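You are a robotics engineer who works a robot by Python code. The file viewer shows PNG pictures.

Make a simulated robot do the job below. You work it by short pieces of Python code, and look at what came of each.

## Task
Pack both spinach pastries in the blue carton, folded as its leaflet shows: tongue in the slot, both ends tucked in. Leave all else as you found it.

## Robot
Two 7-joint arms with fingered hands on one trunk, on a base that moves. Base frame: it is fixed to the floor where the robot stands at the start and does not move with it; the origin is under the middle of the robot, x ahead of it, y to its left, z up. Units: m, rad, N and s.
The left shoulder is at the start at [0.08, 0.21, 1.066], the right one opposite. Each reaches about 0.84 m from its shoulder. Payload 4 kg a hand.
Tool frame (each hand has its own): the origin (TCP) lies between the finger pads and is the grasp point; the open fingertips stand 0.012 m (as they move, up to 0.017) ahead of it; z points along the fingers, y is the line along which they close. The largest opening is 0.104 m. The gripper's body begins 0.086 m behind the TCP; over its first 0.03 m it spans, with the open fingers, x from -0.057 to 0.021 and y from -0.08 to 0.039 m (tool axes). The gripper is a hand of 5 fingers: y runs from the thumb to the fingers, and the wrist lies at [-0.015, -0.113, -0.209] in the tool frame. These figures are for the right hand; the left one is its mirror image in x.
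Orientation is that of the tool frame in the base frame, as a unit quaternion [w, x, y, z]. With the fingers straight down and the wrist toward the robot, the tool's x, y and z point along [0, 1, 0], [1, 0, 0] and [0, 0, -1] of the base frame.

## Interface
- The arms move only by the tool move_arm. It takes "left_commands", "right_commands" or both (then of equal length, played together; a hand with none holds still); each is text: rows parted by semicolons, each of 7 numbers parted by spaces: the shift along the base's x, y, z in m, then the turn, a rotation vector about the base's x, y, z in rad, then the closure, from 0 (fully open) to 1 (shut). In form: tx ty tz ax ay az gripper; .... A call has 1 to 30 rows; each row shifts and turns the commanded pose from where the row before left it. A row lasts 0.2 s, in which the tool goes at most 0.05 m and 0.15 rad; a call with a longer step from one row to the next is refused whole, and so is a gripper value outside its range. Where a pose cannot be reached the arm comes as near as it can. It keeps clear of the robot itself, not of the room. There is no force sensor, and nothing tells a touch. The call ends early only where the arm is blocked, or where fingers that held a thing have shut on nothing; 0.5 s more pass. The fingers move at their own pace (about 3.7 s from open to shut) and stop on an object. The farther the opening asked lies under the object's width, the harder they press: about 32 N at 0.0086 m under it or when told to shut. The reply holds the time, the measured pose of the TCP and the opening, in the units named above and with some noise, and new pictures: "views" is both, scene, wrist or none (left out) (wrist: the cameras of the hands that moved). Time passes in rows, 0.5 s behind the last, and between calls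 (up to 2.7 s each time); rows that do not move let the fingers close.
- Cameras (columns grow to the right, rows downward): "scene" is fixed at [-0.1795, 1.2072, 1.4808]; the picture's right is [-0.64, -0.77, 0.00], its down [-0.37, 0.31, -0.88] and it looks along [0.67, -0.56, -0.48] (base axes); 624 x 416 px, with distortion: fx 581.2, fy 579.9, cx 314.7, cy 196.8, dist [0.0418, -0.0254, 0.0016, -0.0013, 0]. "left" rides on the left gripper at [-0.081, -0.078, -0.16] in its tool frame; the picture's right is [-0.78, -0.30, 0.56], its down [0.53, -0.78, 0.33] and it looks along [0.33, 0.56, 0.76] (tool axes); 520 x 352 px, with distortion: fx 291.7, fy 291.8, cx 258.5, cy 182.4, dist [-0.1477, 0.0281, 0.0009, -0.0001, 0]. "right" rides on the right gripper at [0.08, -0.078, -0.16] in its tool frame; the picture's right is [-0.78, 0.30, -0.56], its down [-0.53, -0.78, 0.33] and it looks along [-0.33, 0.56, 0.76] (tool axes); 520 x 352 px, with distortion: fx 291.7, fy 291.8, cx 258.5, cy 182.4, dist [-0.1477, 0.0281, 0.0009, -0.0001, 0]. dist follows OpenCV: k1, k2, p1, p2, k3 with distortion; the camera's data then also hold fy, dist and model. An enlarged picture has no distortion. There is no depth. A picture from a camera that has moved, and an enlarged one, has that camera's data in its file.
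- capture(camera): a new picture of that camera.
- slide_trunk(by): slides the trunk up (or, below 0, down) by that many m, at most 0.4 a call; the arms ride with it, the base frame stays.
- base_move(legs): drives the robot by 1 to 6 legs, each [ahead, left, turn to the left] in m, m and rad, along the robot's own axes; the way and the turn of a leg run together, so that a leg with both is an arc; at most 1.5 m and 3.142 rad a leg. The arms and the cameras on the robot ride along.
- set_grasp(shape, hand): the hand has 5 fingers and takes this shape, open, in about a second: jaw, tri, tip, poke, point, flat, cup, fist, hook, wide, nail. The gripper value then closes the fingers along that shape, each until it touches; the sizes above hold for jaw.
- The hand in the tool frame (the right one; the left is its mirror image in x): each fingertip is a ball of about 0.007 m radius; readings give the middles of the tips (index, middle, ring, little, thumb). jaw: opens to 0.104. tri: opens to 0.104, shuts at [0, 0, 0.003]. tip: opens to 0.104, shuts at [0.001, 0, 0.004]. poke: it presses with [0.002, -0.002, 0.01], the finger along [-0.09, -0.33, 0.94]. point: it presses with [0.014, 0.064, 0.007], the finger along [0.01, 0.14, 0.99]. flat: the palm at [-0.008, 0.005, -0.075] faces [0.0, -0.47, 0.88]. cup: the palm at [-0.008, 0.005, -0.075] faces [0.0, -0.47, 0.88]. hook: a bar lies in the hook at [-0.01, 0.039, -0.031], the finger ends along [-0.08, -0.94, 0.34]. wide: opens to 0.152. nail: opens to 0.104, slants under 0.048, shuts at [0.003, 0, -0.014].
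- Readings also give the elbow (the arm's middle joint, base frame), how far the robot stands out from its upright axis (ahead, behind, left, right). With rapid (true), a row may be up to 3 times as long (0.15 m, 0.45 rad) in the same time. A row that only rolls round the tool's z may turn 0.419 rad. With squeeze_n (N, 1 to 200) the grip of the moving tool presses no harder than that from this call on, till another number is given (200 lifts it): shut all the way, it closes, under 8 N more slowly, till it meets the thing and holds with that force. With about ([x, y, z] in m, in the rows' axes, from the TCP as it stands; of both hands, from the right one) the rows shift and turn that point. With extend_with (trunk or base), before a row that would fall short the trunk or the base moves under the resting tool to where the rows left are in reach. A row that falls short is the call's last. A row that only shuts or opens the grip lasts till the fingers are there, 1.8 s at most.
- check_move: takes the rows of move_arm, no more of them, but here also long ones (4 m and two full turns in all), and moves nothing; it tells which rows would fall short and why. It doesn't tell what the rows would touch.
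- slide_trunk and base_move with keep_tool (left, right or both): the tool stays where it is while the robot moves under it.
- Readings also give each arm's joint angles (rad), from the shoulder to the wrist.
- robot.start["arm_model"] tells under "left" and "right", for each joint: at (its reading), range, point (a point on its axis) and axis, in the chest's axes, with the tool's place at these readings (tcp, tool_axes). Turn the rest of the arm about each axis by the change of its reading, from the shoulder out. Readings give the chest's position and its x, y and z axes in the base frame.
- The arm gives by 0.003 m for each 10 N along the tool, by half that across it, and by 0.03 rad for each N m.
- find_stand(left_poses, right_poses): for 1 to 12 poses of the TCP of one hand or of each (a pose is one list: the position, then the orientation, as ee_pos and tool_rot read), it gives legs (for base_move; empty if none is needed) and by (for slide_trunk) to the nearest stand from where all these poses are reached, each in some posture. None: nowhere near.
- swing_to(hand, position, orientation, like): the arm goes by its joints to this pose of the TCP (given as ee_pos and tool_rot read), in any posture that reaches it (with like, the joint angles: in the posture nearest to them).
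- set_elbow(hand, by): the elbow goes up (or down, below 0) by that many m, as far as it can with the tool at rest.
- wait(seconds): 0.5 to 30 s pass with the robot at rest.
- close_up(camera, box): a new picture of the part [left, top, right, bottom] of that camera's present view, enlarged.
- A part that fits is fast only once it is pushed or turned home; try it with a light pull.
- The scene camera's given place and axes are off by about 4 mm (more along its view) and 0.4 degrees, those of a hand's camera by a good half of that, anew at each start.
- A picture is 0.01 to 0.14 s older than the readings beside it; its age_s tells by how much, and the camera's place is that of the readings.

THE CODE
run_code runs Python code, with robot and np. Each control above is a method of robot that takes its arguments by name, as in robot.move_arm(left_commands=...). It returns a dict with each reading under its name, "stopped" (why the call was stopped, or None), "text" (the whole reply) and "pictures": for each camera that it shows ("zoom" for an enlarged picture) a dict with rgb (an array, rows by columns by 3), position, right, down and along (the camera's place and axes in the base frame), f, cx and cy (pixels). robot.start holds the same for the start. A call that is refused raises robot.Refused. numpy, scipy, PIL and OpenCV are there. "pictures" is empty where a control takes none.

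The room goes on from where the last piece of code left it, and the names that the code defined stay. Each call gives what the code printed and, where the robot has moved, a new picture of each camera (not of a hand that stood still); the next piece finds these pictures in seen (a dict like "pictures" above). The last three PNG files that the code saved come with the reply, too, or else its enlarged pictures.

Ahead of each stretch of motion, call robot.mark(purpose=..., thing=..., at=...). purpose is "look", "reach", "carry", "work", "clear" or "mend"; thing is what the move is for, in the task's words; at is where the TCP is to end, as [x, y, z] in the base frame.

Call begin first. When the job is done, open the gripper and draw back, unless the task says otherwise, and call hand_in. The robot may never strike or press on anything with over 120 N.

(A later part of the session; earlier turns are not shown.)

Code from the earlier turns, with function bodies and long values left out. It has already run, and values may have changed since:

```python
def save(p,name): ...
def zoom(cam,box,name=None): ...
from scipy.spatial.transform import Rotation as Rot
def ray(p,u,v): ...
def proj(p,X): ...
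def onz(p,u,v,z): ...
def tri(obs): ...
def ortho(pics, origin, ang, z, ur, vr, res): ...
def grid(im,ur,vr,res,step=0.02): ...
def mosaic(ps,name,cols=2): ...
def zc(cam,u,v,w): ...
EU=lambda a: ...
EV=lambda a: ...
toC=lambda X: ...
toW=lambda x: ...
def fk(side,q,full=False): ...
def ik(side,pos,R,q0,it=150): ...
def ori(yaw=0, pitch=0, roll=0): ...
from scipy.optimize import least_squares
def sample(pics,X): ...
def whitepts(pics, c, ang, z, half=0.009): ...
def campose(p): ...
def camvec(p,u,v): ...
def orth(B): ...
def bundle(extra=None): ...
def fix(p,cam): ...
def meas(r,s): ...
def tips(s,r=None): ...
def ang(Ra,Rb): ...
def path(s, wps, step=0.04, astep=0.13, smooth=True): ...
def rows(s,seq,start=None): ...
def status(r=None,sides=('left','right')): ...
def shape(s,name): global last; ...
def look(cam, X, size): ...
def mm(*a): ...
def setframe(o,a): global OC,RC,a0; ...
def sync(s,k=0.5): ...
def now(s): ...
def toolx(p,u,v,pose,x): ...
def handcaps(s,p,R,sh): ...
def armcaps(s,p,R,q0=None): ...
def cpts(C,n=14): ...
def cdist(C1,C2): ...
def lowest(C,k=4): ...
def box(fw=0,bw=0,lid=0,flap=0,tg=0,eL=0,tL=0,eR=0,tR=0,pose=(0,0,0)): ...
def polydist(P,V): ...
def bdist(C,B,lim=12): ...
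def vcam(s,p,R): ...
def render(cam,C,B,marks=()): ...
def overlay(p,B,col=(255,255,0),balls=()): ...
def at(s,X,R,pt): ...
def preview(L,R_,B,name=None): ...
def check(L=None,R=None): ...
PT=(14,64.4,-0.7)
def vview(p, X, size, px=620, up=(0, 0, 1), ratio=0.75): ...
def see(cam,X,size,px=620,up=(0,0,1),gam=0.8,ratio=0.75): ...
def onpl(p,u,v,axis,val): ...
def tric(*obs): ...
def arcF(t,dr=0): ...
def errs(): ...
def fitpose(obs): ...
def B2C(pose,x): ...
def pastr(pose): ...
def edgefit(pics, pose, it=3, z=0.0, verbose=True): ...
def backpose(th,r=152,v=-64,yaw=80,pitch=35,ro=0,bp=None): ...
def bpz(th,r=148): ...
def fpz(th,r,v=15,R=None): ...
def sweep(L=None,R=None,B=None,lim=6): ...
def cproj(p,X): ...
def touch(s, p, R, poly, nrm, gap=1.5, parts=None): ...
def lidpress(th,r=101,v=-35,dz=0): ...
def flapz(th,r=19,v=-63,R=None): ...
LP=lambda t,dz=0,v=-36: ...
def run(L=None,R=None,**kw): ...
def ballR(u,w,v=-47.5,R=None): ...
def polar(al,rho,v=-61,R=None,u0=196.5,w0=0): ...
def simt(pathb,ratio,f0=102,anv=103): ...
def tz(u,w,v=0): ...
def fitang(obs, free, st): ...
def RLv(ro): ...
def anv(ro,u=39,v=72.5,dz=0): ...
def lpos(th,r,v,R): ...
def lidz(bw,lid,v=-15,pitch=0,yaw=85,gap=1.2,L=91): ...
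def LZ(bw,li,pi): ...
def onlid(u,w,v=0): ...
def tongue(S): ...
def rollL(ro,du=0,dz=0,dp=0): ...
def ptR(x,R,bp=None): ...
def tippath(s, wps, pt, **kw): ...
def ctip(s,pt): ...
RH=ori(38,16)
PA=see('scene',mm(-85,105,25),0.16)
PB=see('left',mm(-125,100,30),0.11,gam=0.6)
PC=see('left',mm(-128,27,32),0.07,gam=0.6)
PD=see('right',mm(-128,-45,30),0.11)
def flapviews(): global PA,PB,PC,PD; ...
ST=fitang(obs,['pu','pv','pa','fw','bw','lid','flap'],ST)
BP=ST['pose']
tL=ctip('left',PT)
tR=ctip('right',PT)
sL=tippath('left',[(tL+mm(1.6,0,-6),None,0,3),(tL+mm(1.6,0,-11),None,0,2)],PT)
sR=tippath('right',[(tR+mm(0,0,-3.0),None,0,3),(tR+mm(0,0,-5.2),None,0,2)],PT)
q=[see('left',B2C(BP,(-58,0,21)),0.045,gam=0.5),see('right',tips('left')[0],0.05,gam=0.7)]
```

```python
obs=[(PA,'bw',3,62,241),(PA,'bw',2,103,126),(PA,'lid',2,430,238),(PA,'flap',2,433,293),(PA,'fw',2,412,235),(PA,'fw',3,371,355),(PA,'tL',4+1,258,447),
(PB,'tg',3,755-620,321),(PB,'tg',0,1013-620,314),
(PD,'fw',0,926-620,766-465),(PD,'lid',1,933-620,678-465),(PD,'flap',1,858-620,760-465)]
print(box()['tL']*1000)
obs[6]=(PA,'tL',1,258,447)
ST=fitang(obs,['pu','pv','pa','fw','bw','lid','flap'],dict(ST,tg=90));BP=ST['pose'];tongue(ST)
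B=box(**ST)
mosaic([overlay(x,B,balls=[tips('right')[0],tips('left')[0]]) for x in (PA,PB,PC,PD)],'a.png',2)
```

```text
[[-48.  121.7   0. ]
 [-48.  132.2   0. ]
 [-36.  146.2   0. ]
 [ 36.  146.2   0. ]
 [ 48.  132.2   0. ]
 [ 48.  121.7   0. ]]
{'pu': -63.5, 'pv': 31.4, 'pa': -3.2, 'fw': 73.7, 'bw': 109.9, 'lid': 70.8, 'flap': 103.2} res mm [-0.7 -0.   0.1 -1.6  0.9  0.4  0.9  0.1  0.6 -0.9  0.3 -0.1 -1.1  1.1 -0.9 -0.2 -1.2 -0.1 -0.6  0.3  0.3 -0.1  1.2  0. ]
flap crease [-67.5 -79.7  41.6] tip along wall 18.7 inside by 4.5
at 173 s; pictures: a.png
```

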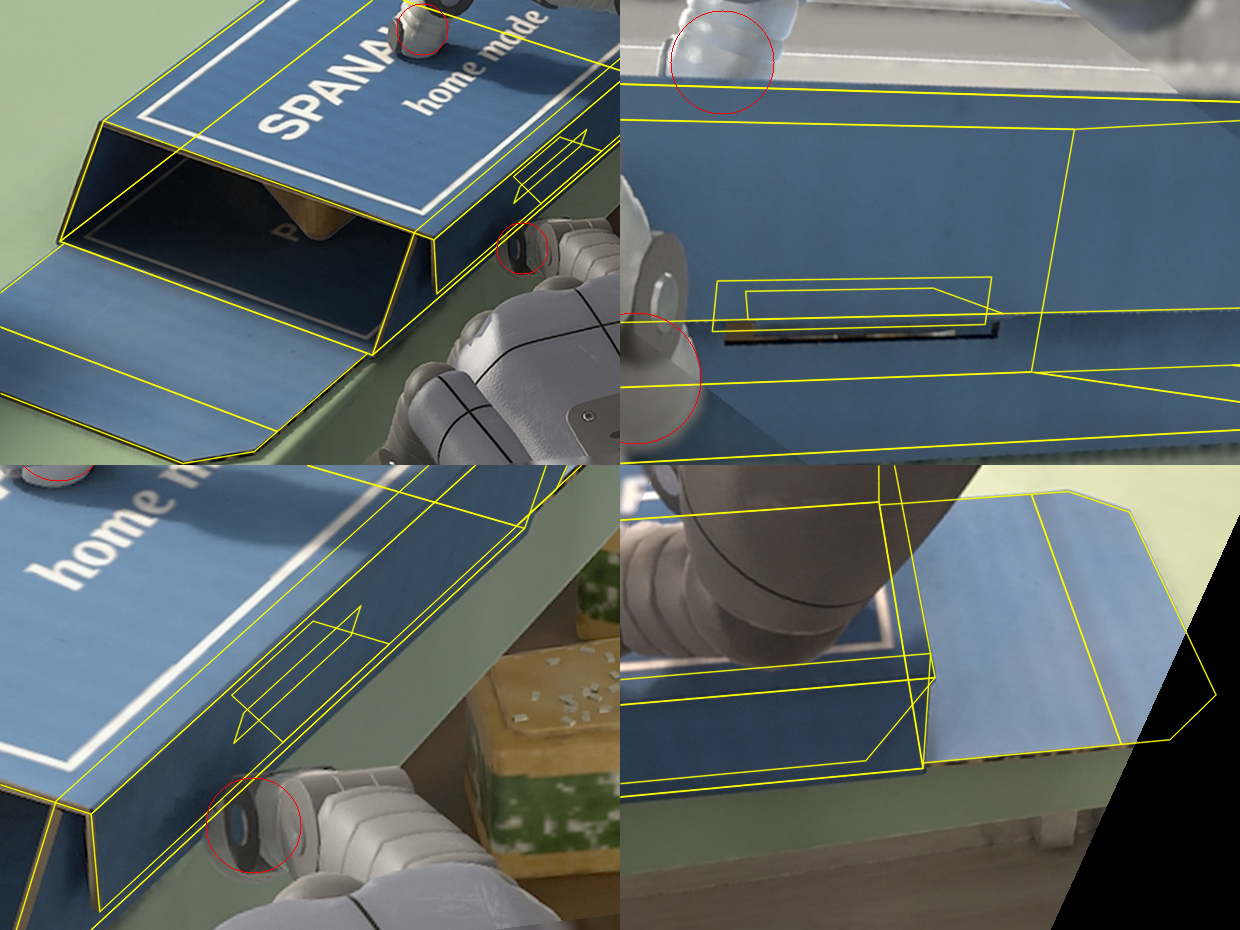

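```python
LOFF=mm(1.0,3.0,-1.4);ROFF=mm(0.5,-0.5,0.3)
tL=ctip('left',PT);tR=ctip('right',PT)
XL=B2C(BP,(-79,36,36))+LOFF
RP=ori(30,-20)
sL=tippath('left',[(tL+mm(-2,0,-1.5),None,0,1),(tL+mm(-13,1,1),None,0,2),(XL+mm(-3,0,-6),None,0,3),(XL,None,0,2)],PT)
sR=tippath('right',[(mm(-74,36,59),None,0,2),(mm(-12,61,60),RP,0,5),(mm(-3,63,46),RP,0,1),(mm(-6,63,23)+ROFF,RP,0,3),(mm(-12,64,23)+ROFF,RP,0,2),(mm(-21,70.5,23)+ROFF,RP,0,5)],PT)
sweep(sL,sR,box(**ST),lim=4)
ok=check(sL,sR)
if ok:
    robot.mark(purpose='mend',thing="blue carton",at=toW(sR[-1][0]).tolist())
    run(sL,sR);errs();flapviews()
```

```text
0 {'flap': (2.3, 'l_idx2')}
12 {'bw': (1.2, 'r_idx2')}
13 {'bw': (-0.9, 'r_idx2')}
14 {'bw': (-3.0, 'r_idx2')}
15 {'bw': (-4.8, 'r_idx2')}
16 {'bw': (-6.4, 'r_idx2')}
17 {'bw': (-7.0, 'r_idx2'), 'lid': (2.8, 'r_idx1')}
min LR (62.7, 'l_idx2', 'r_idx2', 0) end q {'left': array([ 0.45, -0.65,  0.21,  1.71,  1.68, -1.3 , -2.05]), 'right': array([ 0.18,  1.11, -1.63,  1.6 ,  0.87, -1.36,  0.95])}
every row is in reach
t 177.5 stopped None
left pos [-167.1  111.    -9.6] err [-0.2 -3.   1.1] rot [-0.    -0.001 -0.005] w 0.0 q [1.145, -0.627, 0.005, 1.712, 1.318, -1.714, -2.096]
  tool tips [[-14.3, 62.3, 0.2], [9.3, -7.1, -57.1], [24.8, -10.6, -62.7], [37.6, -9.3, -66.6], [-17.5, 31.1, -27.2]]
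  tips [[-140.8, 71.9, 33.6], [-196.5, 146.1, 26.5], [-192.0, 162.2, 28.1], [-185.4, 173.4, 31.9], [-175.3, 95.1, 31.6]]
right pos [-66.8  28.6  43.6] err [-0.7  1.1 -1. ] rot [ 0.003 -0.009 -0.001] w 0.0 q [0.028, 0.607, -1.018, 1.621, 0.375, -1.662, 0.545]
  tool tips [[12.7, 64.6, -0.9], [-10.2, -6.4, -57.7], [-25.3, -10.1, -62.8], [-36.5, -10.1, -67.6], [18.4, 30.9, -26.5]]
  tips [[-20.1, 70.2, 22.9], [-50.3, 26.5, 100.2], [-44.3, 12.5, 106.3], [-37.3, 3.6, 110.8], [-43.1, 63.6, 58.3]]
errL [-1.4492 -4.4398 -0.9861] errR [ 0.1936  0.83   -0.9129]
at 178 s; pictures: scene, right, left, a.png
```

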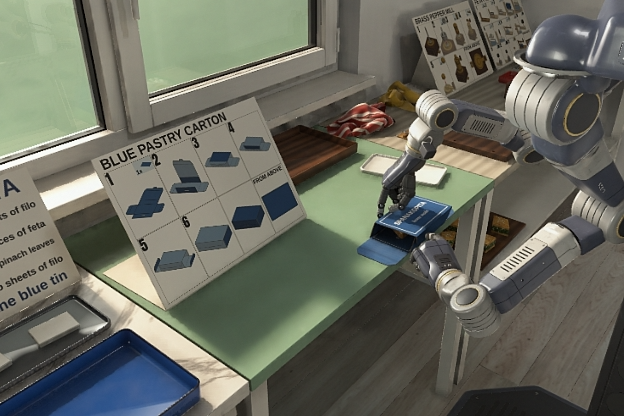

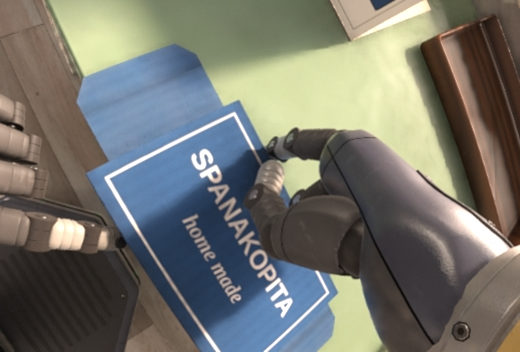

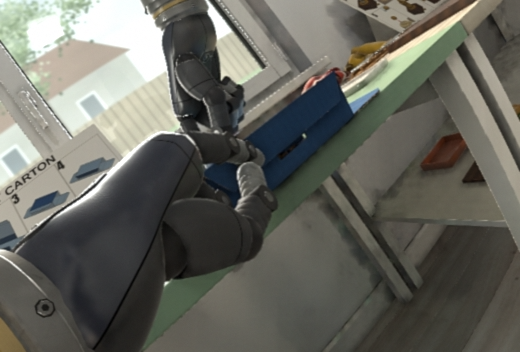

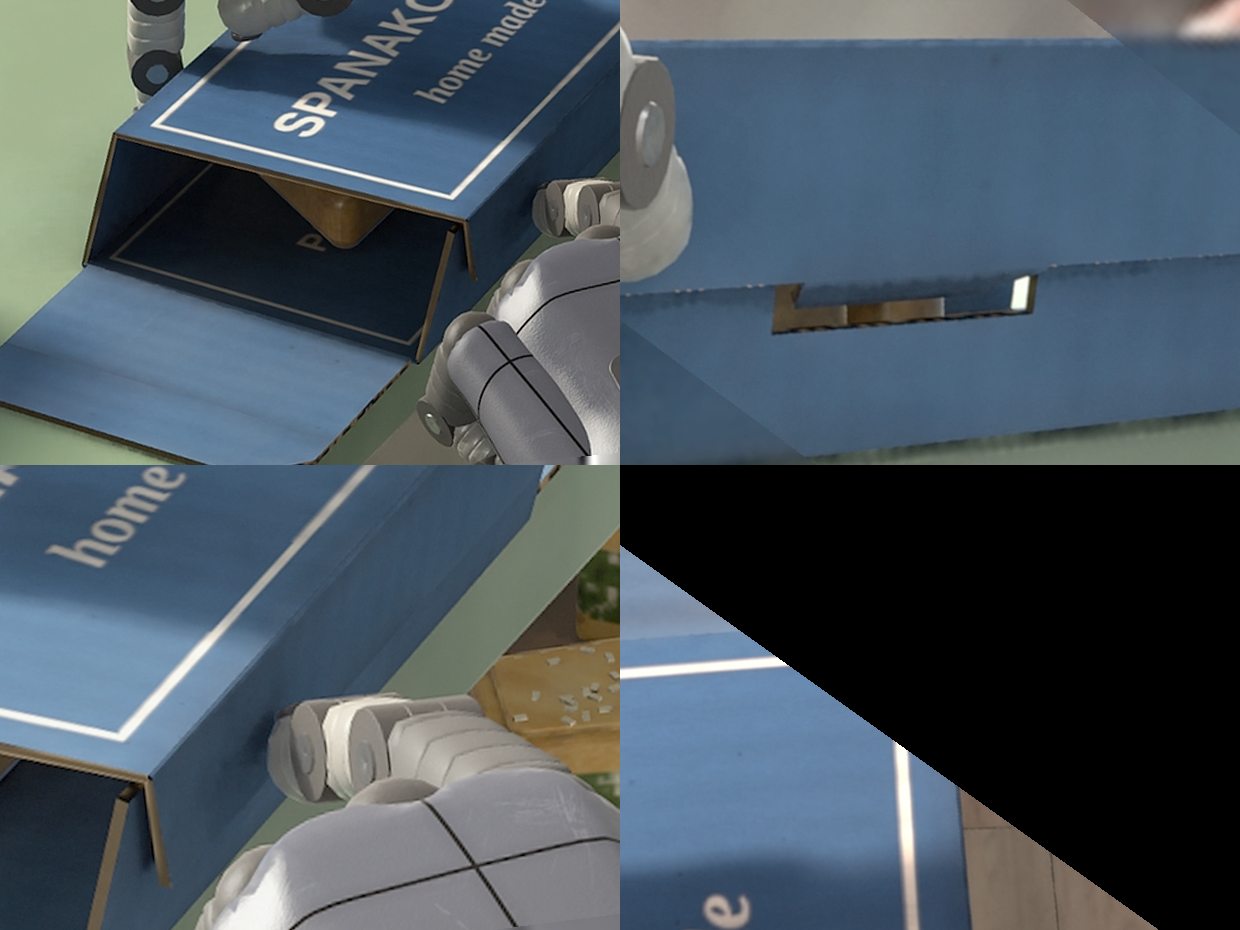

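```python
PD=see('right',mm(-90,135,10),0.19,up=(1,0,0))
PE=see('right',tips('left')[0],0.06,up=(1,0,0))
obs=[(PA,'bw',3,88,263),(PA,'bw',2,117,137),(PA,'lid',2,464,223),(PA,'flap',2,473,280),(PA,'fw',2,447,233),(PA,'fw',3,416,360),(PA,'tL',3,0,402),
(PB,'tg',3,803-620,283),(PB,'tg',0,1046-620,266)]
ST=fitang(obs[:6]+obs[7:],['pu','pv','pa','fw','bw','lid','flap'],ST);BP=ST['pose'];tongue(ST)
B=box(**ST)
mosaic([overlay(x,B,balls=[tips('right')[0],tips('left')[0]]) for x in (PA,PB,PD,PE)],'a.png',2)
```

```text
{'pu': -68.8, 'pv': 32.9, 'pa': 1.4, 'fw': 78.8, 'bw': 104.3, 'lid': 74.1, 'flap': 98.6} res mm [-0.8 -0.1  0.3 -1.7  0.7 -0.3  0.6  0.4  0.3 -0.6  0.   0.8 -0.7 -0.1 -0.7  0. ]
flap crease [-63.2 -79.7  47.1] tip along wall 22.3 inside by 5.0
at 178 s; pictures: a.png
```

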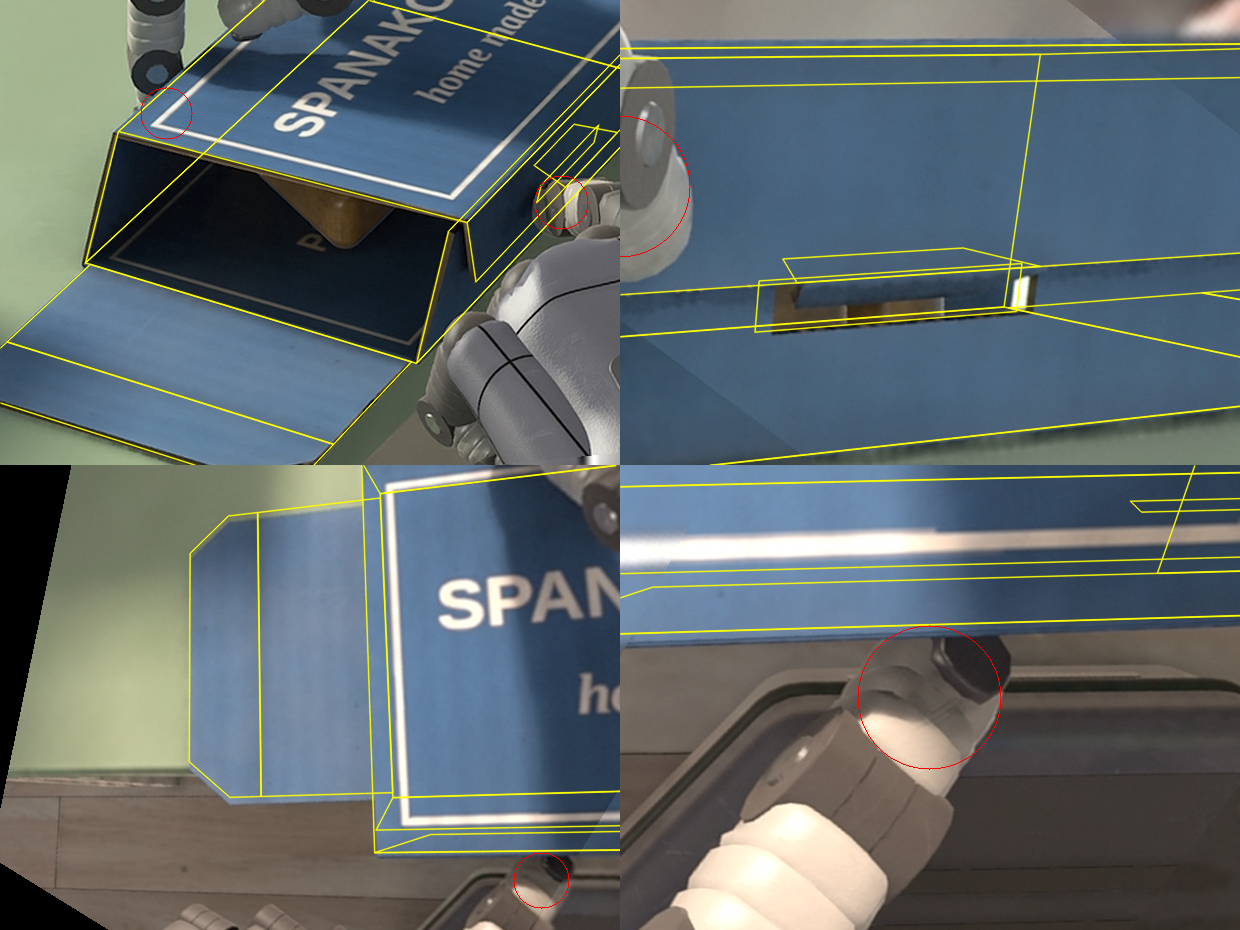

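```python
tL=ctip('left',PT);tR=ctip('right',PT)
sL=tippath('left',[(tL+mm(4.5,0,0),None,0,4)],PT)
sR=tippath('right',[(tR+mm(-2.5,-2,0),None,0,4)],PT)
run(sL,sR);errs();flapviews()
PD=see('right',mm(-90,135,10),0.19,up=(1,0,0));mosaic([PA,PB,PC,PD],'a.png',2)
```

```text
t 179.1 stopped None
left pos [-165.1  110.   -10.8] err [-2.7 -4.  -0.1] rot [ 0.    -0.005 -0.011] w 0.0958 q [1.143, -0.618, -0.009, 1.709, 1.318, -1.709, -2.089]
  tool tips [[-14.1, 60.0, -0.2], [9.3, -7.1, -57.1], [24.8, -10.6, -62.7], [37.6, -9.3, -66.6], [-17.5, 31.1, -27.2]]
  tips [[-140.5, 72.2, 31.2], [-194.5, 145.2, 25.2], [-189.8, 161.3, 26.9], [-183.2, 172.5, 30.6], [-173.5, 94.2, 30.4]]
right pos [-66.3  26.7  44.8] err [2.3 1.2 0.2] rot [ 0.002 -0.009 -0.005] w 0.0 q [0.035, 0.6, -1.019, 1.63, 0.368, -1.663, 0.545]
  tool tips [[13.4, 65.6, -2.0], [-10.2, -6.4, -57.7], [-25.3, -10.1, -62.8], [-36.5, -10.1, -67.6], [18.4, 30.9, -26.5]]
  tips [[-18.6, 69.3, 24.8], [-49.9, 24.5, 101.4], [-44.0, 10.5, 107.5], [-37.0, 1.6, 112.0], [-42.5, 61.6, 59.5]]
errL [-2.4801 -4.5145  0.5776] errR [ 1.975   2.1983 -0.0915]
at 179 s; pictures: scene, left, a.png
```

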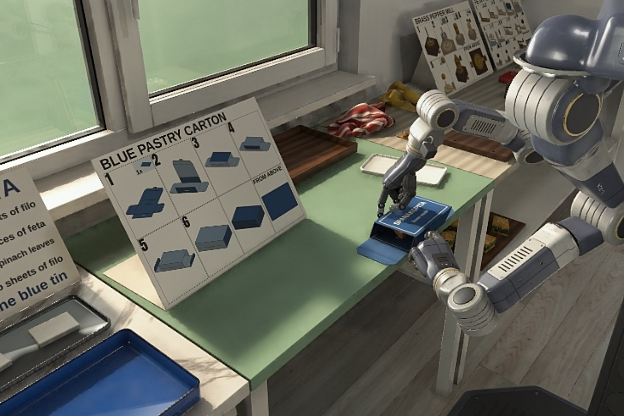

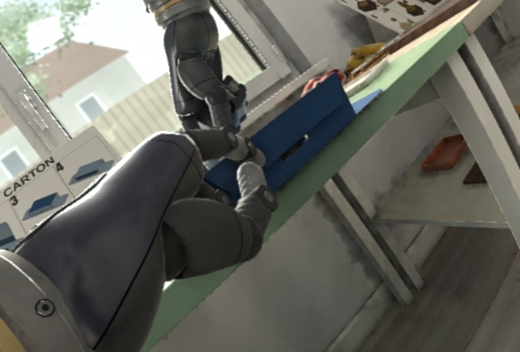

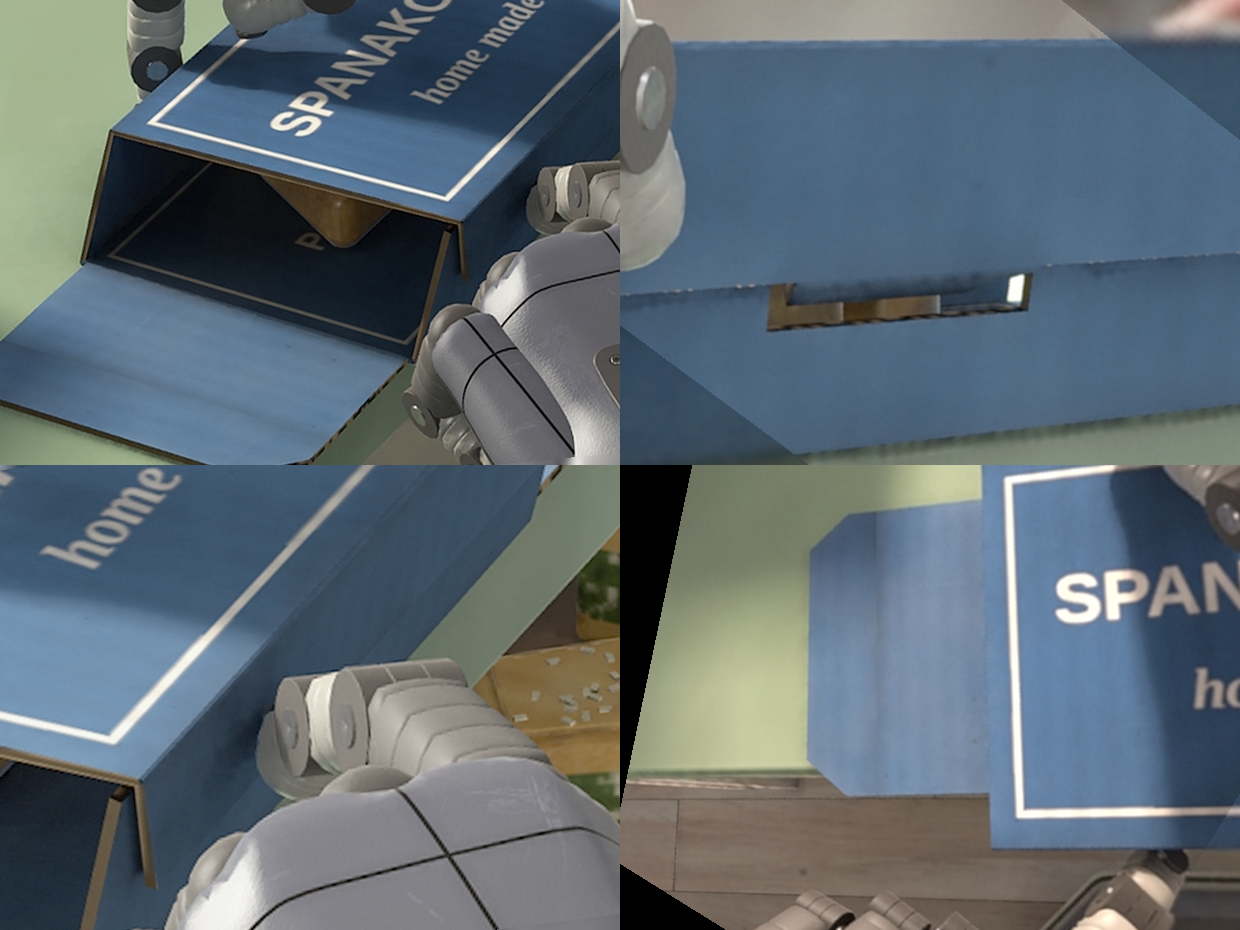

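```python
tL=ctip('left',PT);tR=ctip('right',PT);print(tL*1000,tR*1000)
sR=tippath('right',[(tR+mm(5,0,1),None,0,1),(mm(-13,66,57),ori(33,-6),0,3),(mm(-51.5,53,57),RH,0,4),(mm(-51.5,53,44.2),RH,0,3),(mm(-39.5,53,45.5),RH,0,6)],PT)
sL=tippath('left',[(tL+mm(-5,0,0),None,0,1),(tL+mm(-7,-17,7),None,0,4),(tL+mm(-3.5,-18,8),None,0,4),(tL+mm(-1.5,-18,7),None,0,2),(tL+mm(10,-18,7.5),None,0,6)],PT)
sweep(sL[:9],sR[:9],box(**ST),lim=3)
assert check(sL,sR)
robot.mark(purpose='mend',thing="blue carton",at=toW(sR[-1][0]).tolist())
run(sL,sR);errs();flapviews()
```

```text
[-134.8932   74.7443   34.6   ] [-23.   68.   23.3]
0 {'flap': (1.1, 'l_idx2')} {'bw': (0.7, 'r_idx2')}
1 {'flap': (2.0, 'l_idx2')}
2 {'flap': (2.4, 'l_idx2')}
3 {'flap': (2.6, 'l_idx2')}
4 {'flap': (2.7, 'l_idx2')}
5 {'flap': (2.2, 'l_idx2')}
6 {'lid': (2.1, 'l_idx2'), 'flap': (1.3, 'l_idx2')}
7 {'lid': (1.0, 'l_idx2'), 'flap': (0.2, 'l_idx2')}
8 {'lid': (0.1, 'l_idx2'), 'flap': (-0.9, 'l_idx2')} {'lid': (1.7, 'r_idx2')}
min LR (41.1, 'l_idx2', 'r_th1', 8) end q {'left': array([ 0.48, -0.7 ,  0.14,  1.75,  1.66, -1.26, -2.06]), 'right': array([ 0.9 ,  0.74, -2.18,  2.  , -0.17, -0.92,  1.03])}
every row is in reach
t 183.2 stopped None
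left pos [-154.7   94.1   -4.7] err [-2.3 -1.9 -1.5] rot [ 0.003 -0.001 -0.001] w 0.0 q [1.166, -0.667, -0.075, 1.745, 1.293, -1.653, -2.086]
  tool tips [[-12.9, 63.3, 0.2], [9.3, -7.1, -57.1], [24.8, -10.6, -62.7], [37.6, -9.3, -66.6], [-17.5, 31.1, -27.2]]
  tips [[-126.8, 55.6, 39.1], [-184.3, 128.9, 31.6], [-179.8, 145.0, 33.2], [-173.3, 156.2, 37.0], [-162.8, 78.0, 36.4]]
right pos [-81.    4.2  30.4] err [-1.5  0.2  3.4] rot [ 0.01  -0.014 -0.001] w 0.0 q [0.456, -0.391, -0.815, 1.972, 0.127, -0.827, -0.515]
  tool tips [[13.7, 64.6, 0.0], [-10.2, -6.4, -57.7], [-25.3, -10.1, -62.8], [-36.5, -10.1, -67.6], [18.4, 30.9, -26.5]]
  tips [[-40.7, 53.0, 49.3], [-92.9, -17.9, 83.8], [-87.6, -32.9, 87.6], [-81.8, -42.6, 92.2], [-75.1, 32.2, 64.8]]
errL [-2.9452 -3.6019 -0.9089] errR [0.626  0.2518 3.2743]
at 183 s; pictures: scene, right, left, a.png
```

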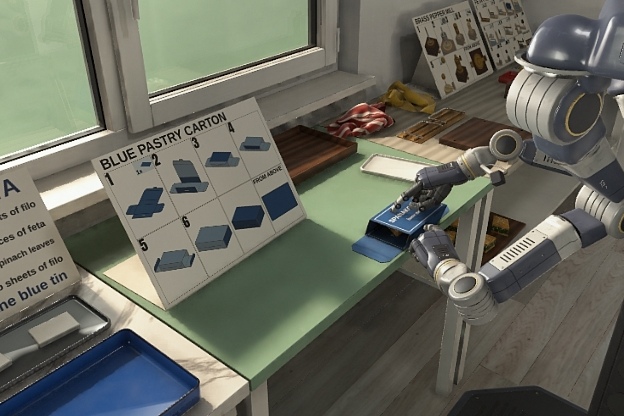

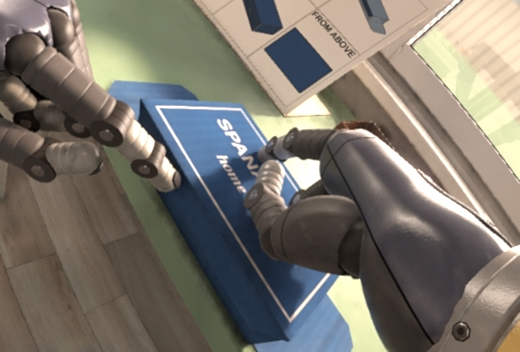

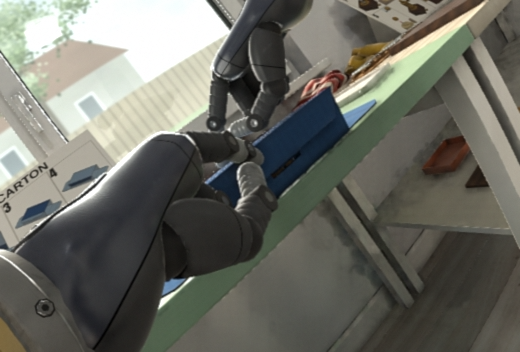

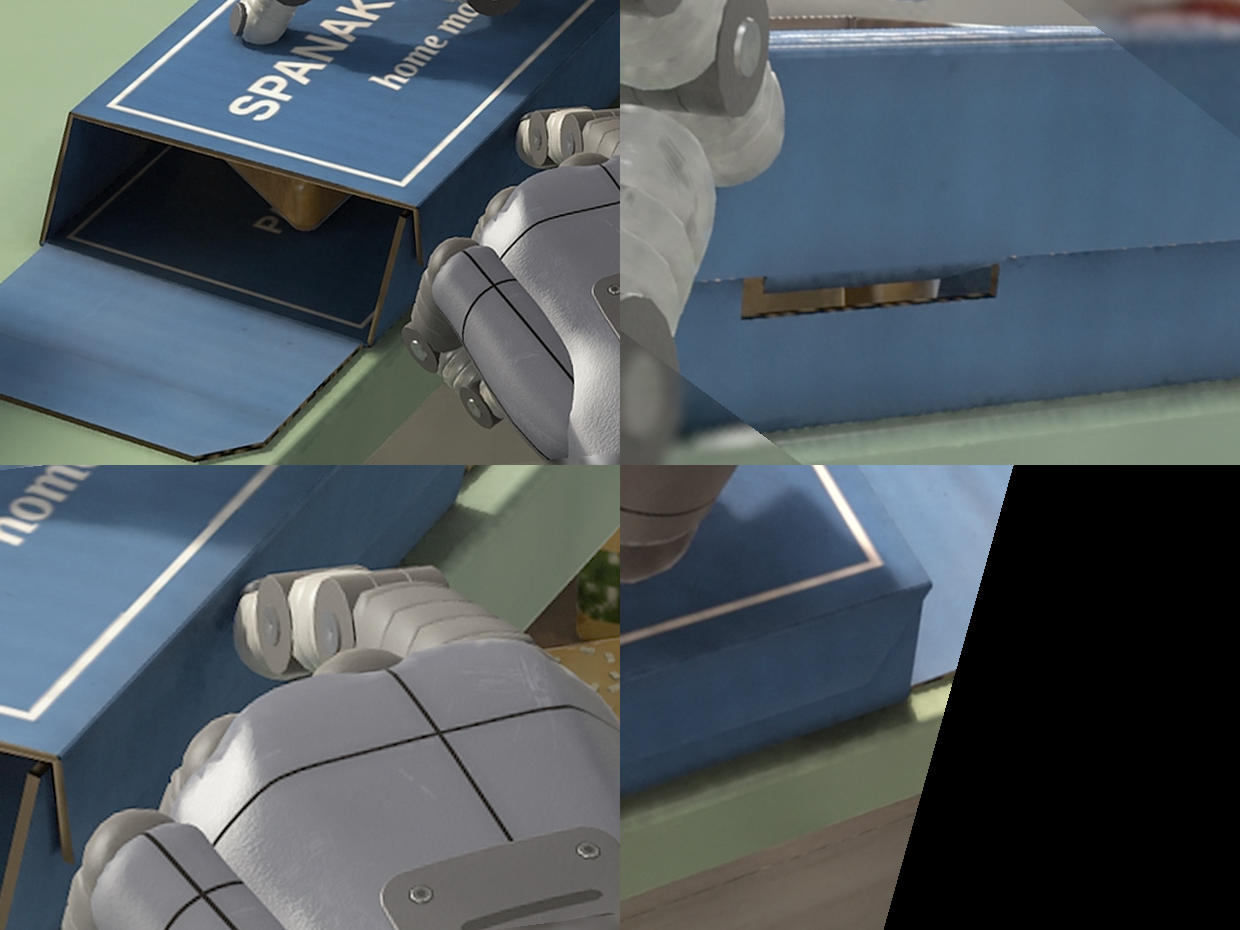

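```python
obs=[(PA,'bw',3,44,243),(PA,'bw',2,74,118),(PA,'lid',2,414,211),(PA,'flap',2,420,266),(PA,'fw',2,398,216),(PA,'fw',3,367,345),(PA,'tL',1,263,442),(PA,'tL',2,195,455),
(PB,'tg',3,765-620,277),(PB,'tg',0,1012-620,257),(PD,'fw',0,911-620,686-465),(PD,'lid',1,930-620,586-465)]
ST=fitang(obs,['pu','pv','pa','fw','bw','lid','flap'],ST);BP=ST['pose'];tongue(ST)
RF_=ori(88,12,-12);print(RF_[:,2])
RHL=ori(-38,16)
Lp=(at('left',B2C(BP,(-72.5,-66,46)),RHL,PT),RHL,'point');Rp=(at('right',B2C(BP,(57,-68,10)),RF_,PT),RF_,'point')
ims=preview(Lp,Rp,box(**ST))
SF=dict(ST,fw=90,bw=90,lid=90,flap=90,pose=(-73,32,-0.5))
Lp=(at('left',B2C(SF['pose'],(15,-10,50)),RHL,PT),RHL,'point');Rp=(at('right',B2C(SF['pose'],(58.5,-68,10)),RF_,PT),RF_,'point')
ims+=preview(Lp,Rp,box(**SF));mosaic(ims,'a.png',3)
```

```text
{'pu': -53.9, 'pv': 30.3, 'pa': 1.0, 'fw': 78.1, 'bw': 104.8, 'lid': 74.6, 'flap': 100.0} res mm [-0.6 -0.4  0.2 -1.8  1.1 -0.6  1.2  0.1  0.6 -1.2  0.3 -0.8 -0.1  0.1 -0.4  0.6 -0.8  0.3 -2.   0.4 -0.9  0.8  0.4 -0.3]
flap crease [-63.6 -79.7  45.1] tip along wall 20.8 inside by 5.6
[ 0.2105  0.2007 -0.9568]
L (array([ 0.47, -0.83, -0.44,  2.18,  0.51, -0.85, -1.17]), 0.0, 0.32) [(38.7, 'l_idx2'), (45.7, 'l_mid1'), (46.4, 'l_mid2')] {'fw': (7.1, 'l_idx2'), 'lid': (1.6, 'l_idx2'), 'flap': (1.6, 'l_idx2')} {}
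R (array([ 0.53,  0.33, -0.62,  1.41,  1.03, -1.41, -1.56]), 0.0, 0.6) [(2.7, 'r_idx2'), (13.9, 'r_th1'), (15.9, 'r_th2')] {'base': (5.2, 'r_idx2'), 'bw': (2.5, 'r_idx2'), 'lid': (4.9, 'r_idx1'), 'eR': (10.5, 'r_idx2')} {}
  LR (107.2, 'l_idx2', 'r_idx0')
L (array([ 0.78, -0.54, -0.49,  2.11,  0.59, -1.18, -1.18]), 0.0, 0.46) [(42.7, 'l_idx2'), (49.7, 'l_mid1'), (50.4, 'l_mid2')] {'lid': (-2.8, 'l_idx2')} {}
R (array([ 0.52,  0.26, -0.57,  1.48,  0.98, -1.45, -1.57]), 0.0, 0.55) [(2.7, 'r_idx2'), (13.9, 'r_th1'), (15.9, 'r_th2')] {'base': (6.2, 'r_idx2'), 'bw': (-4.4, 'r_idx1'), 'lid': (-4.3, 'r_idx1'), 'eR': (11.3, 'r_idx2')} {}
  LR (63.9, 'l_idx2', 'r_idx1')
at 183 s; pictures: a.png
```

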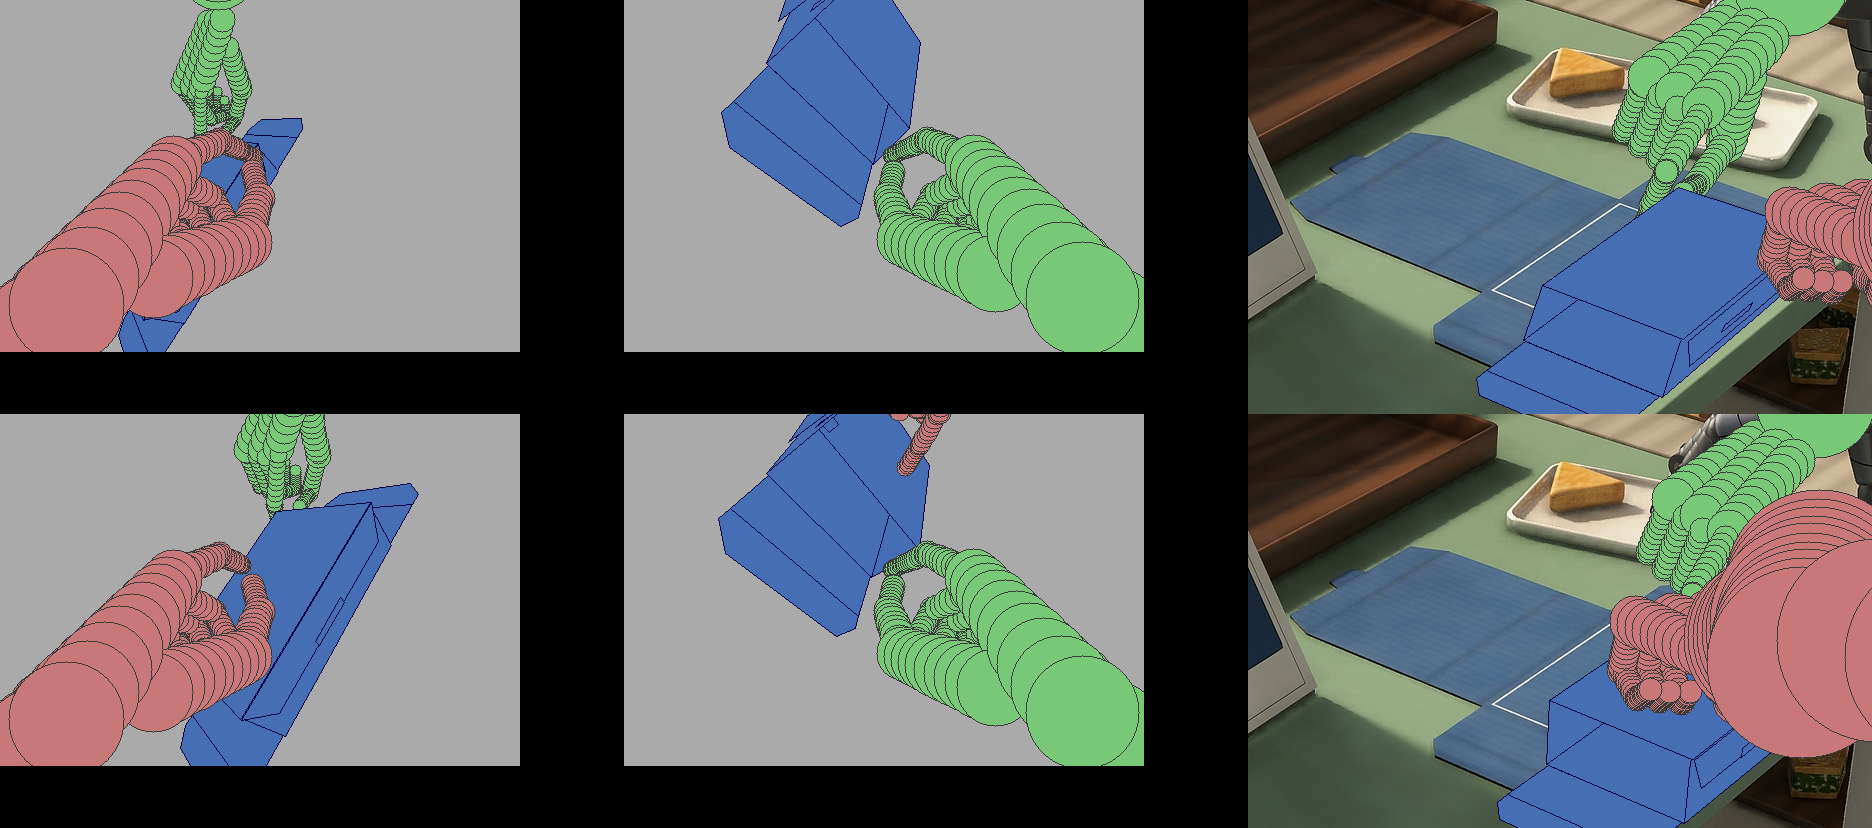

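```python
RF_=ori(75,10,10);print(RF_[:,2])
tL=ctip('left',PT);tR=ctip('right',PT)
sR=tippath('right',[(tR+mm(1,-1,14),None,0,2),(mm(6,-34,58),RF_,0,6),(mm(8.5,-37,30),RF_,0,2),(mm(6,-37,10)+ROFF,RF_,0,2),(mm(-17,-39,10)+ROFF,RF_,0,7)],PT)
sL=tippath('left',[(tL+mm(-6,-2,1),None,0,2),(mm(-132,-37,46)+LOFF,RHL,0,6),(mm(-129,-37,46)+LOFF,RHL,0,3),(mm(-129,-37,46)+LOFF,RHL,0,3),(mm(-130,-37,47)+LOFF,RHL,0,5)],PT)
SF=dict(ST,fw=90,bw=90,lid=90,flap=90,pose=(-72,31,0))
sweep(sL,sR,lambda i: box(**(ST if i<13 else SF)) if i<13 or i==18 else {},lim=3)
ok=check(sL,sR)
Lp=(sL[-1][0],RHL,'point');Rp=(at('right',B2C(SF['pose'],(58.5,-69,10)),RF_,PT),RF_,'point');_=preview(Lp,Rp,box(**SF))
```

```text
[-0.1202  0.212  -0.9698]
18 {'fw': (0.4, 'l_idx2'), 'lid': (-2.3, 'l_idx2'), 'flap': (-2.3, 'l_idx2')} {'bw': (-1.3, 'r_idx2')}
min LR (43.2, 'l_idx2', 'r_th1', 0) end q {'left': array([-0.46, -0.68, -0.07,  2.19,  0.17, -0.61, -0.27]), 'right': array([ 0.93,  0.56, -1.31,  1.42,  1.32, -1.25, -1.02])}
left hand would fall short: row 8 (row 8: the arm would meet the robot's body; short by 0.007 m and 0.087 rad; another posture of the arm reaches the last pose; with extend_with the robot looks for a place from which the rows are in reach)
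L (array([ 0.46, -0.85, -0.42,  2.19,  0.54, -0.85, -1.18]), 0.0, 0.31) [(38.3, 'l_idx2'), (45.3, 'l_mid1'), (46.0, 'l_mid2')] {'fw': (0.4, 'l_idx2'), 'lid': (-2.3, 'l_idx2'), 'flap': (-2.3, 'l_idx2')} {}
R (array([ 0.59,  0.34, -0.7 ,  1.41,  1.03, -1.49, -1.12]), 0.0, 0.52) [(2.7, 'r_idx2'), (12.2, 'r_mid1'), (12.9, 'r_mid2')] {'base': (6.2, 'r_idx2'), 'bw': (1.7, 'r_idx2'), 'lid': (5.7, 'r_idx1'), 'eR': (10.7, 'r_idx2')} {}
  LR (97.2, 'l_idx2', 'r_th2')
at 183 s; pictures: scene
```

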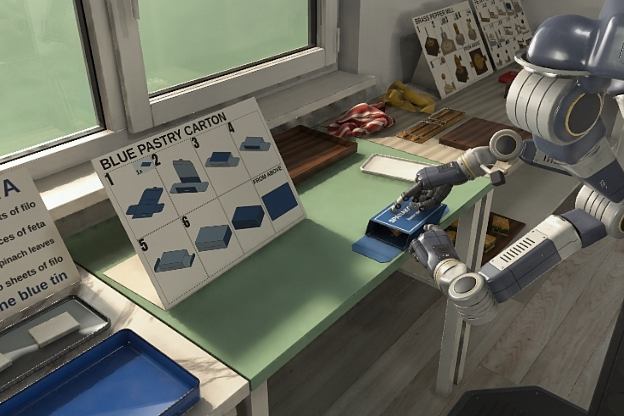

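```python
def mkL(RHL):
    return tippath('left',[(tL+mm(-6,-2,1),None,0,2),(mm(-132,-37,46)+LOFF,RHL,0,6),(mm(-129,-37,46)+LOFF,RHL,0,3),(mm(-129,-37,46)+LOFF,RHL,0,3),(mm(-130,-37,47)+LOFF,RHL,0,5)],PT)
for yaw,pi in ((-48,16),(-55,16),(-62,16),(-45,28)):
    RHL=ori(yaw,pi);s=mkL(RHL)
    ext=s+[(at('left',X,RHL,PT),RHL,0) for X in (mm(-140,-37,60),mm(-100,-10,62),mm(-60,15,60),mm(-60,15,42))]
    print(yaw,pi);check(ext,sR)
```

```text
-48 16
every row is in reach
-55 16
every row is in reach
-62 16
every row is in reach
-45 28
every row is in reach
at 183 s; pictures: scene
```

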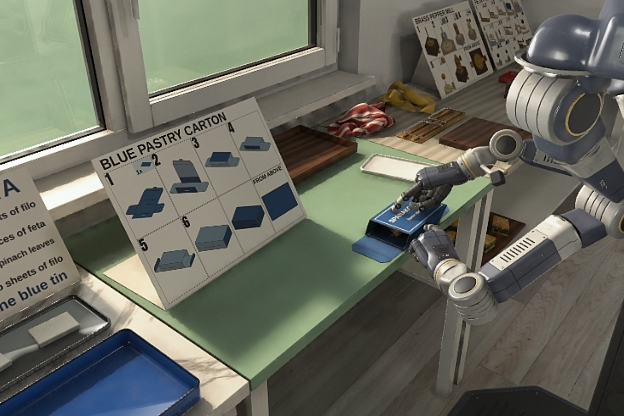

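```python
RHL=ori(-48,16);sL=mkL(RHL)
robot.mark(purpose='mend',thing="blue carton",at=toW(sR[-1][0]).tolist())
run(sL,sR);errs()
def boxviews():
    global PA,PB,PC,PD
    PA=see('scene',mm(-85,105,25),0.16);PB=see('left',mm(-100,0,30),0.22,gam=0.7);PC=see('right',mm(-72,-50,22),0.17,gam=0.6);PD=see('right',mm(-120,-40,22),0.08,gam=0.5)
    mosaic([PA,PB,PC,PD],'a.png',2)
boxviews()
```

```text
t 187.4 stopped None
left pos [-161.5   18.2   25.1] err [-1.6 -3.  -2. ] rot [-0.002 -0.    -0.005] w 0.0 q [1.316, -1.042, -0.548, 2.166, 0.429, -1.466, -1.908]
  tool tips [[-14.9, 61.5, -0.2], [9.3, -7.1, -57.1], [24.8, -10.6, -62.7], [37.6, -9.3, -66.6], [-17.5, 31.1, -27.2]]
  tips [[-133.3, -35.7, 42.4], [-169.6, 41.4, 78.0], [-161.3, 55.4, 82.4], [-151.6, 63.8, 86.5], [-159.6, -10.0, 59.9]]
right pos [ -20.6 -105.4   -4.1] err [ 1.  -1.7 -0.2] rot [-0.001  0.001 -0.013] w 0.0 q [0.579, 0.309, -0.651, 1.438, 1.002, -1.508, -1.126]
  tool tips [[12.1, 64.1, 0.8], [-10.2, -6.4, -57.7], [-25.3, -10.1, -62.8], [-36.5, -10.1, -67.6], [18.4, 30.9, -26.5]]
  tips [[-13.1, -41.7, 8.1], [-6.0, -126.3, 49.0], [7.8, -134.9, 50.7], [19.0, -139.0, 53.4], [-25.7, -77.0, 30.1]]
errL [-2.4145 -4.648  -1.6321] errR [ 1.2933 -0.184  -0.4558]
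at 187 s; pictures: scene, right, left, a.png
```

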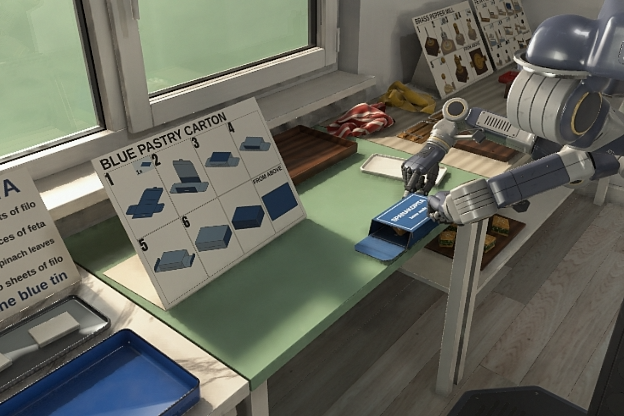

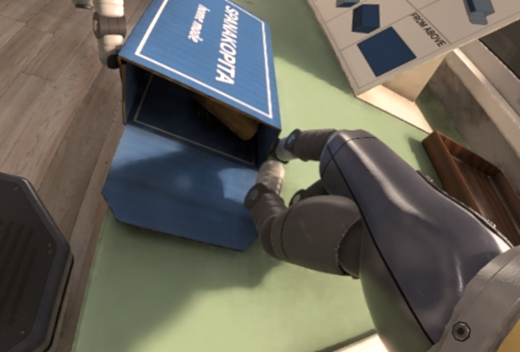

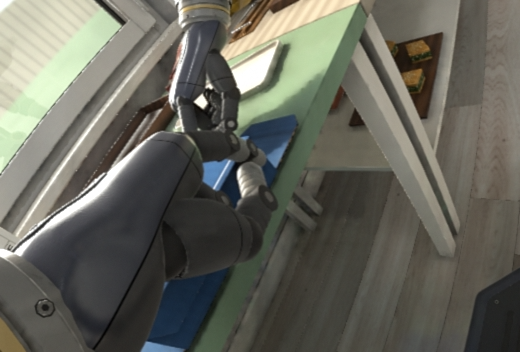

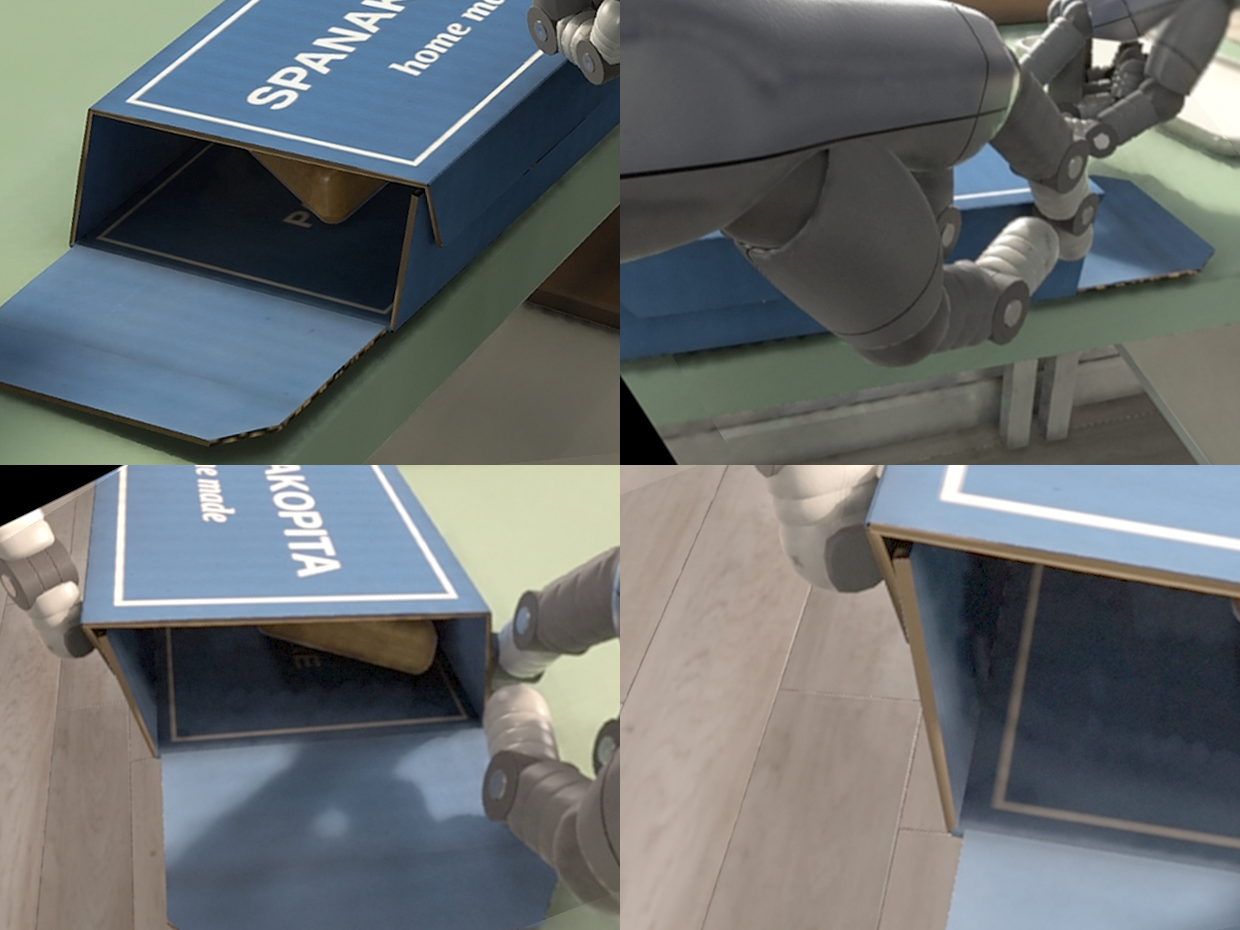

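```python
def box6(S):
    S=dict(S);tv=S.pop('tv',0);tu=S.pop('tu',0);dz=S.pop('dz',0);po=S['pose'];B=box(**dict(S,pose=(0,0,0)))
    R=Rot.from_euler('ZYX',[po[2],tv,tu],degrees=True).as_matrix()
    return {k:V@R.T+mm(po[0],po[1],dz) for k,V in B.items()}
def fit6(obs,free,st):
    st=dict(st)
    def mk(x):
        s=dict(st);po=list(s['pose'])
        for k,val in zip(free,x):
            if k in ('pu','pv','pa'): po[('pu','pv','pa').index(k)]=val
            else: s[k]=val
        s['pose']=tuple(po);return s
    def f(x):
        B=box6(mk(x));r=[]
        for p,k,i,u,v in obs:
            V=B[k];sc=1000*((toW(V.mean(0))-p['position'])@p['along'])/p['f']
            if isinstance(i,tuple):
                q=cproj(p,V[list(i)]);t=q[1]-q[0];t/=np.linalg.norm(t);r.append(sc*(t[0]*(v-q[0][1])-t[1]*(u-q[0][0])))
            else: r+=list(sc*(cproj(p,V[i])[0]-(u,v)))
        return r
    x0=[st['pose'][('pu','pv','pa').index(k)] if k in ('pu','pv','pa') else st.get(k,0) for k in free]
    s=least_squares(f,x0);print({k:round(float(v),1) for k,v in zip(free,s.x)},'res mm',np.round(s.fun,1).tolist());return mk(s.x)
obs=[(PA,'bw',3,75,245),(PA,'bw',2,93,113),(PA,'lid',2,426,189),(PA,'flap',2,438,247),(PA,'fw',2,412,196),(PA,'fw',3,390,329),(PA,'tL',1,280,424),(PA,'tL',2,210,439),
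(PC,'bw',1,485,618-465),(PC,'lid',1,88,630-465),(PD,'fw',0,960-620,831-465),(PD,'fw',1,911-620,558-465),(PD,'lid',1,878-620,537-465),(PB,'tR',1,1200-620,268),(PB,'tR',2,1214-620,248)]
S6=fit6(obs,['pu','pv','pa','tv','tu','dz','fw','bw','lid','flap'],ST)
B=box6(S6);print(np.round(B['base']*1000,1),np.round(B['tR']*1000,1)[:,2])
mosaic([overlay(x,B,balls=[tips('right')[0],tips('left')[0]]) for x in (PA,PB,PC,PD)],'a.png',2)
```

```text
{'pu': -64.2, 'pv': 28.1, 'pa': -1.5, 'tv': 5.3, 'tu': -0.3, 'dz': 2.6, 'fw': 77.2, 'bw': 104.7, 'lid': 75.1, 'flap': 103.0} res mm [-0.4, 1.0, -0.2, -0.1, 0.1, -0.2, -0.1, 0.1, -0.0, -1.4, 0.4, -0.5, -0.3, 0.5, -0.4, 1.0, 1.9, -0.1, -1.0, -0.0, -0.9, 0.8, -0.4, -0.1, -1.1, 0.2, -0.9, -0.5, -0.8, 0.1]
[[-115.5  -50.4    7.6]
 [ -16.9  -52.9   -1.6]
 [ -12.9  106.5   -2.3]
 [-111.5  109.     6.8]] [ 7.6  7.7  6.6 -0.  -1.2 -1.2]
at 187 s; pictures: a.png
```

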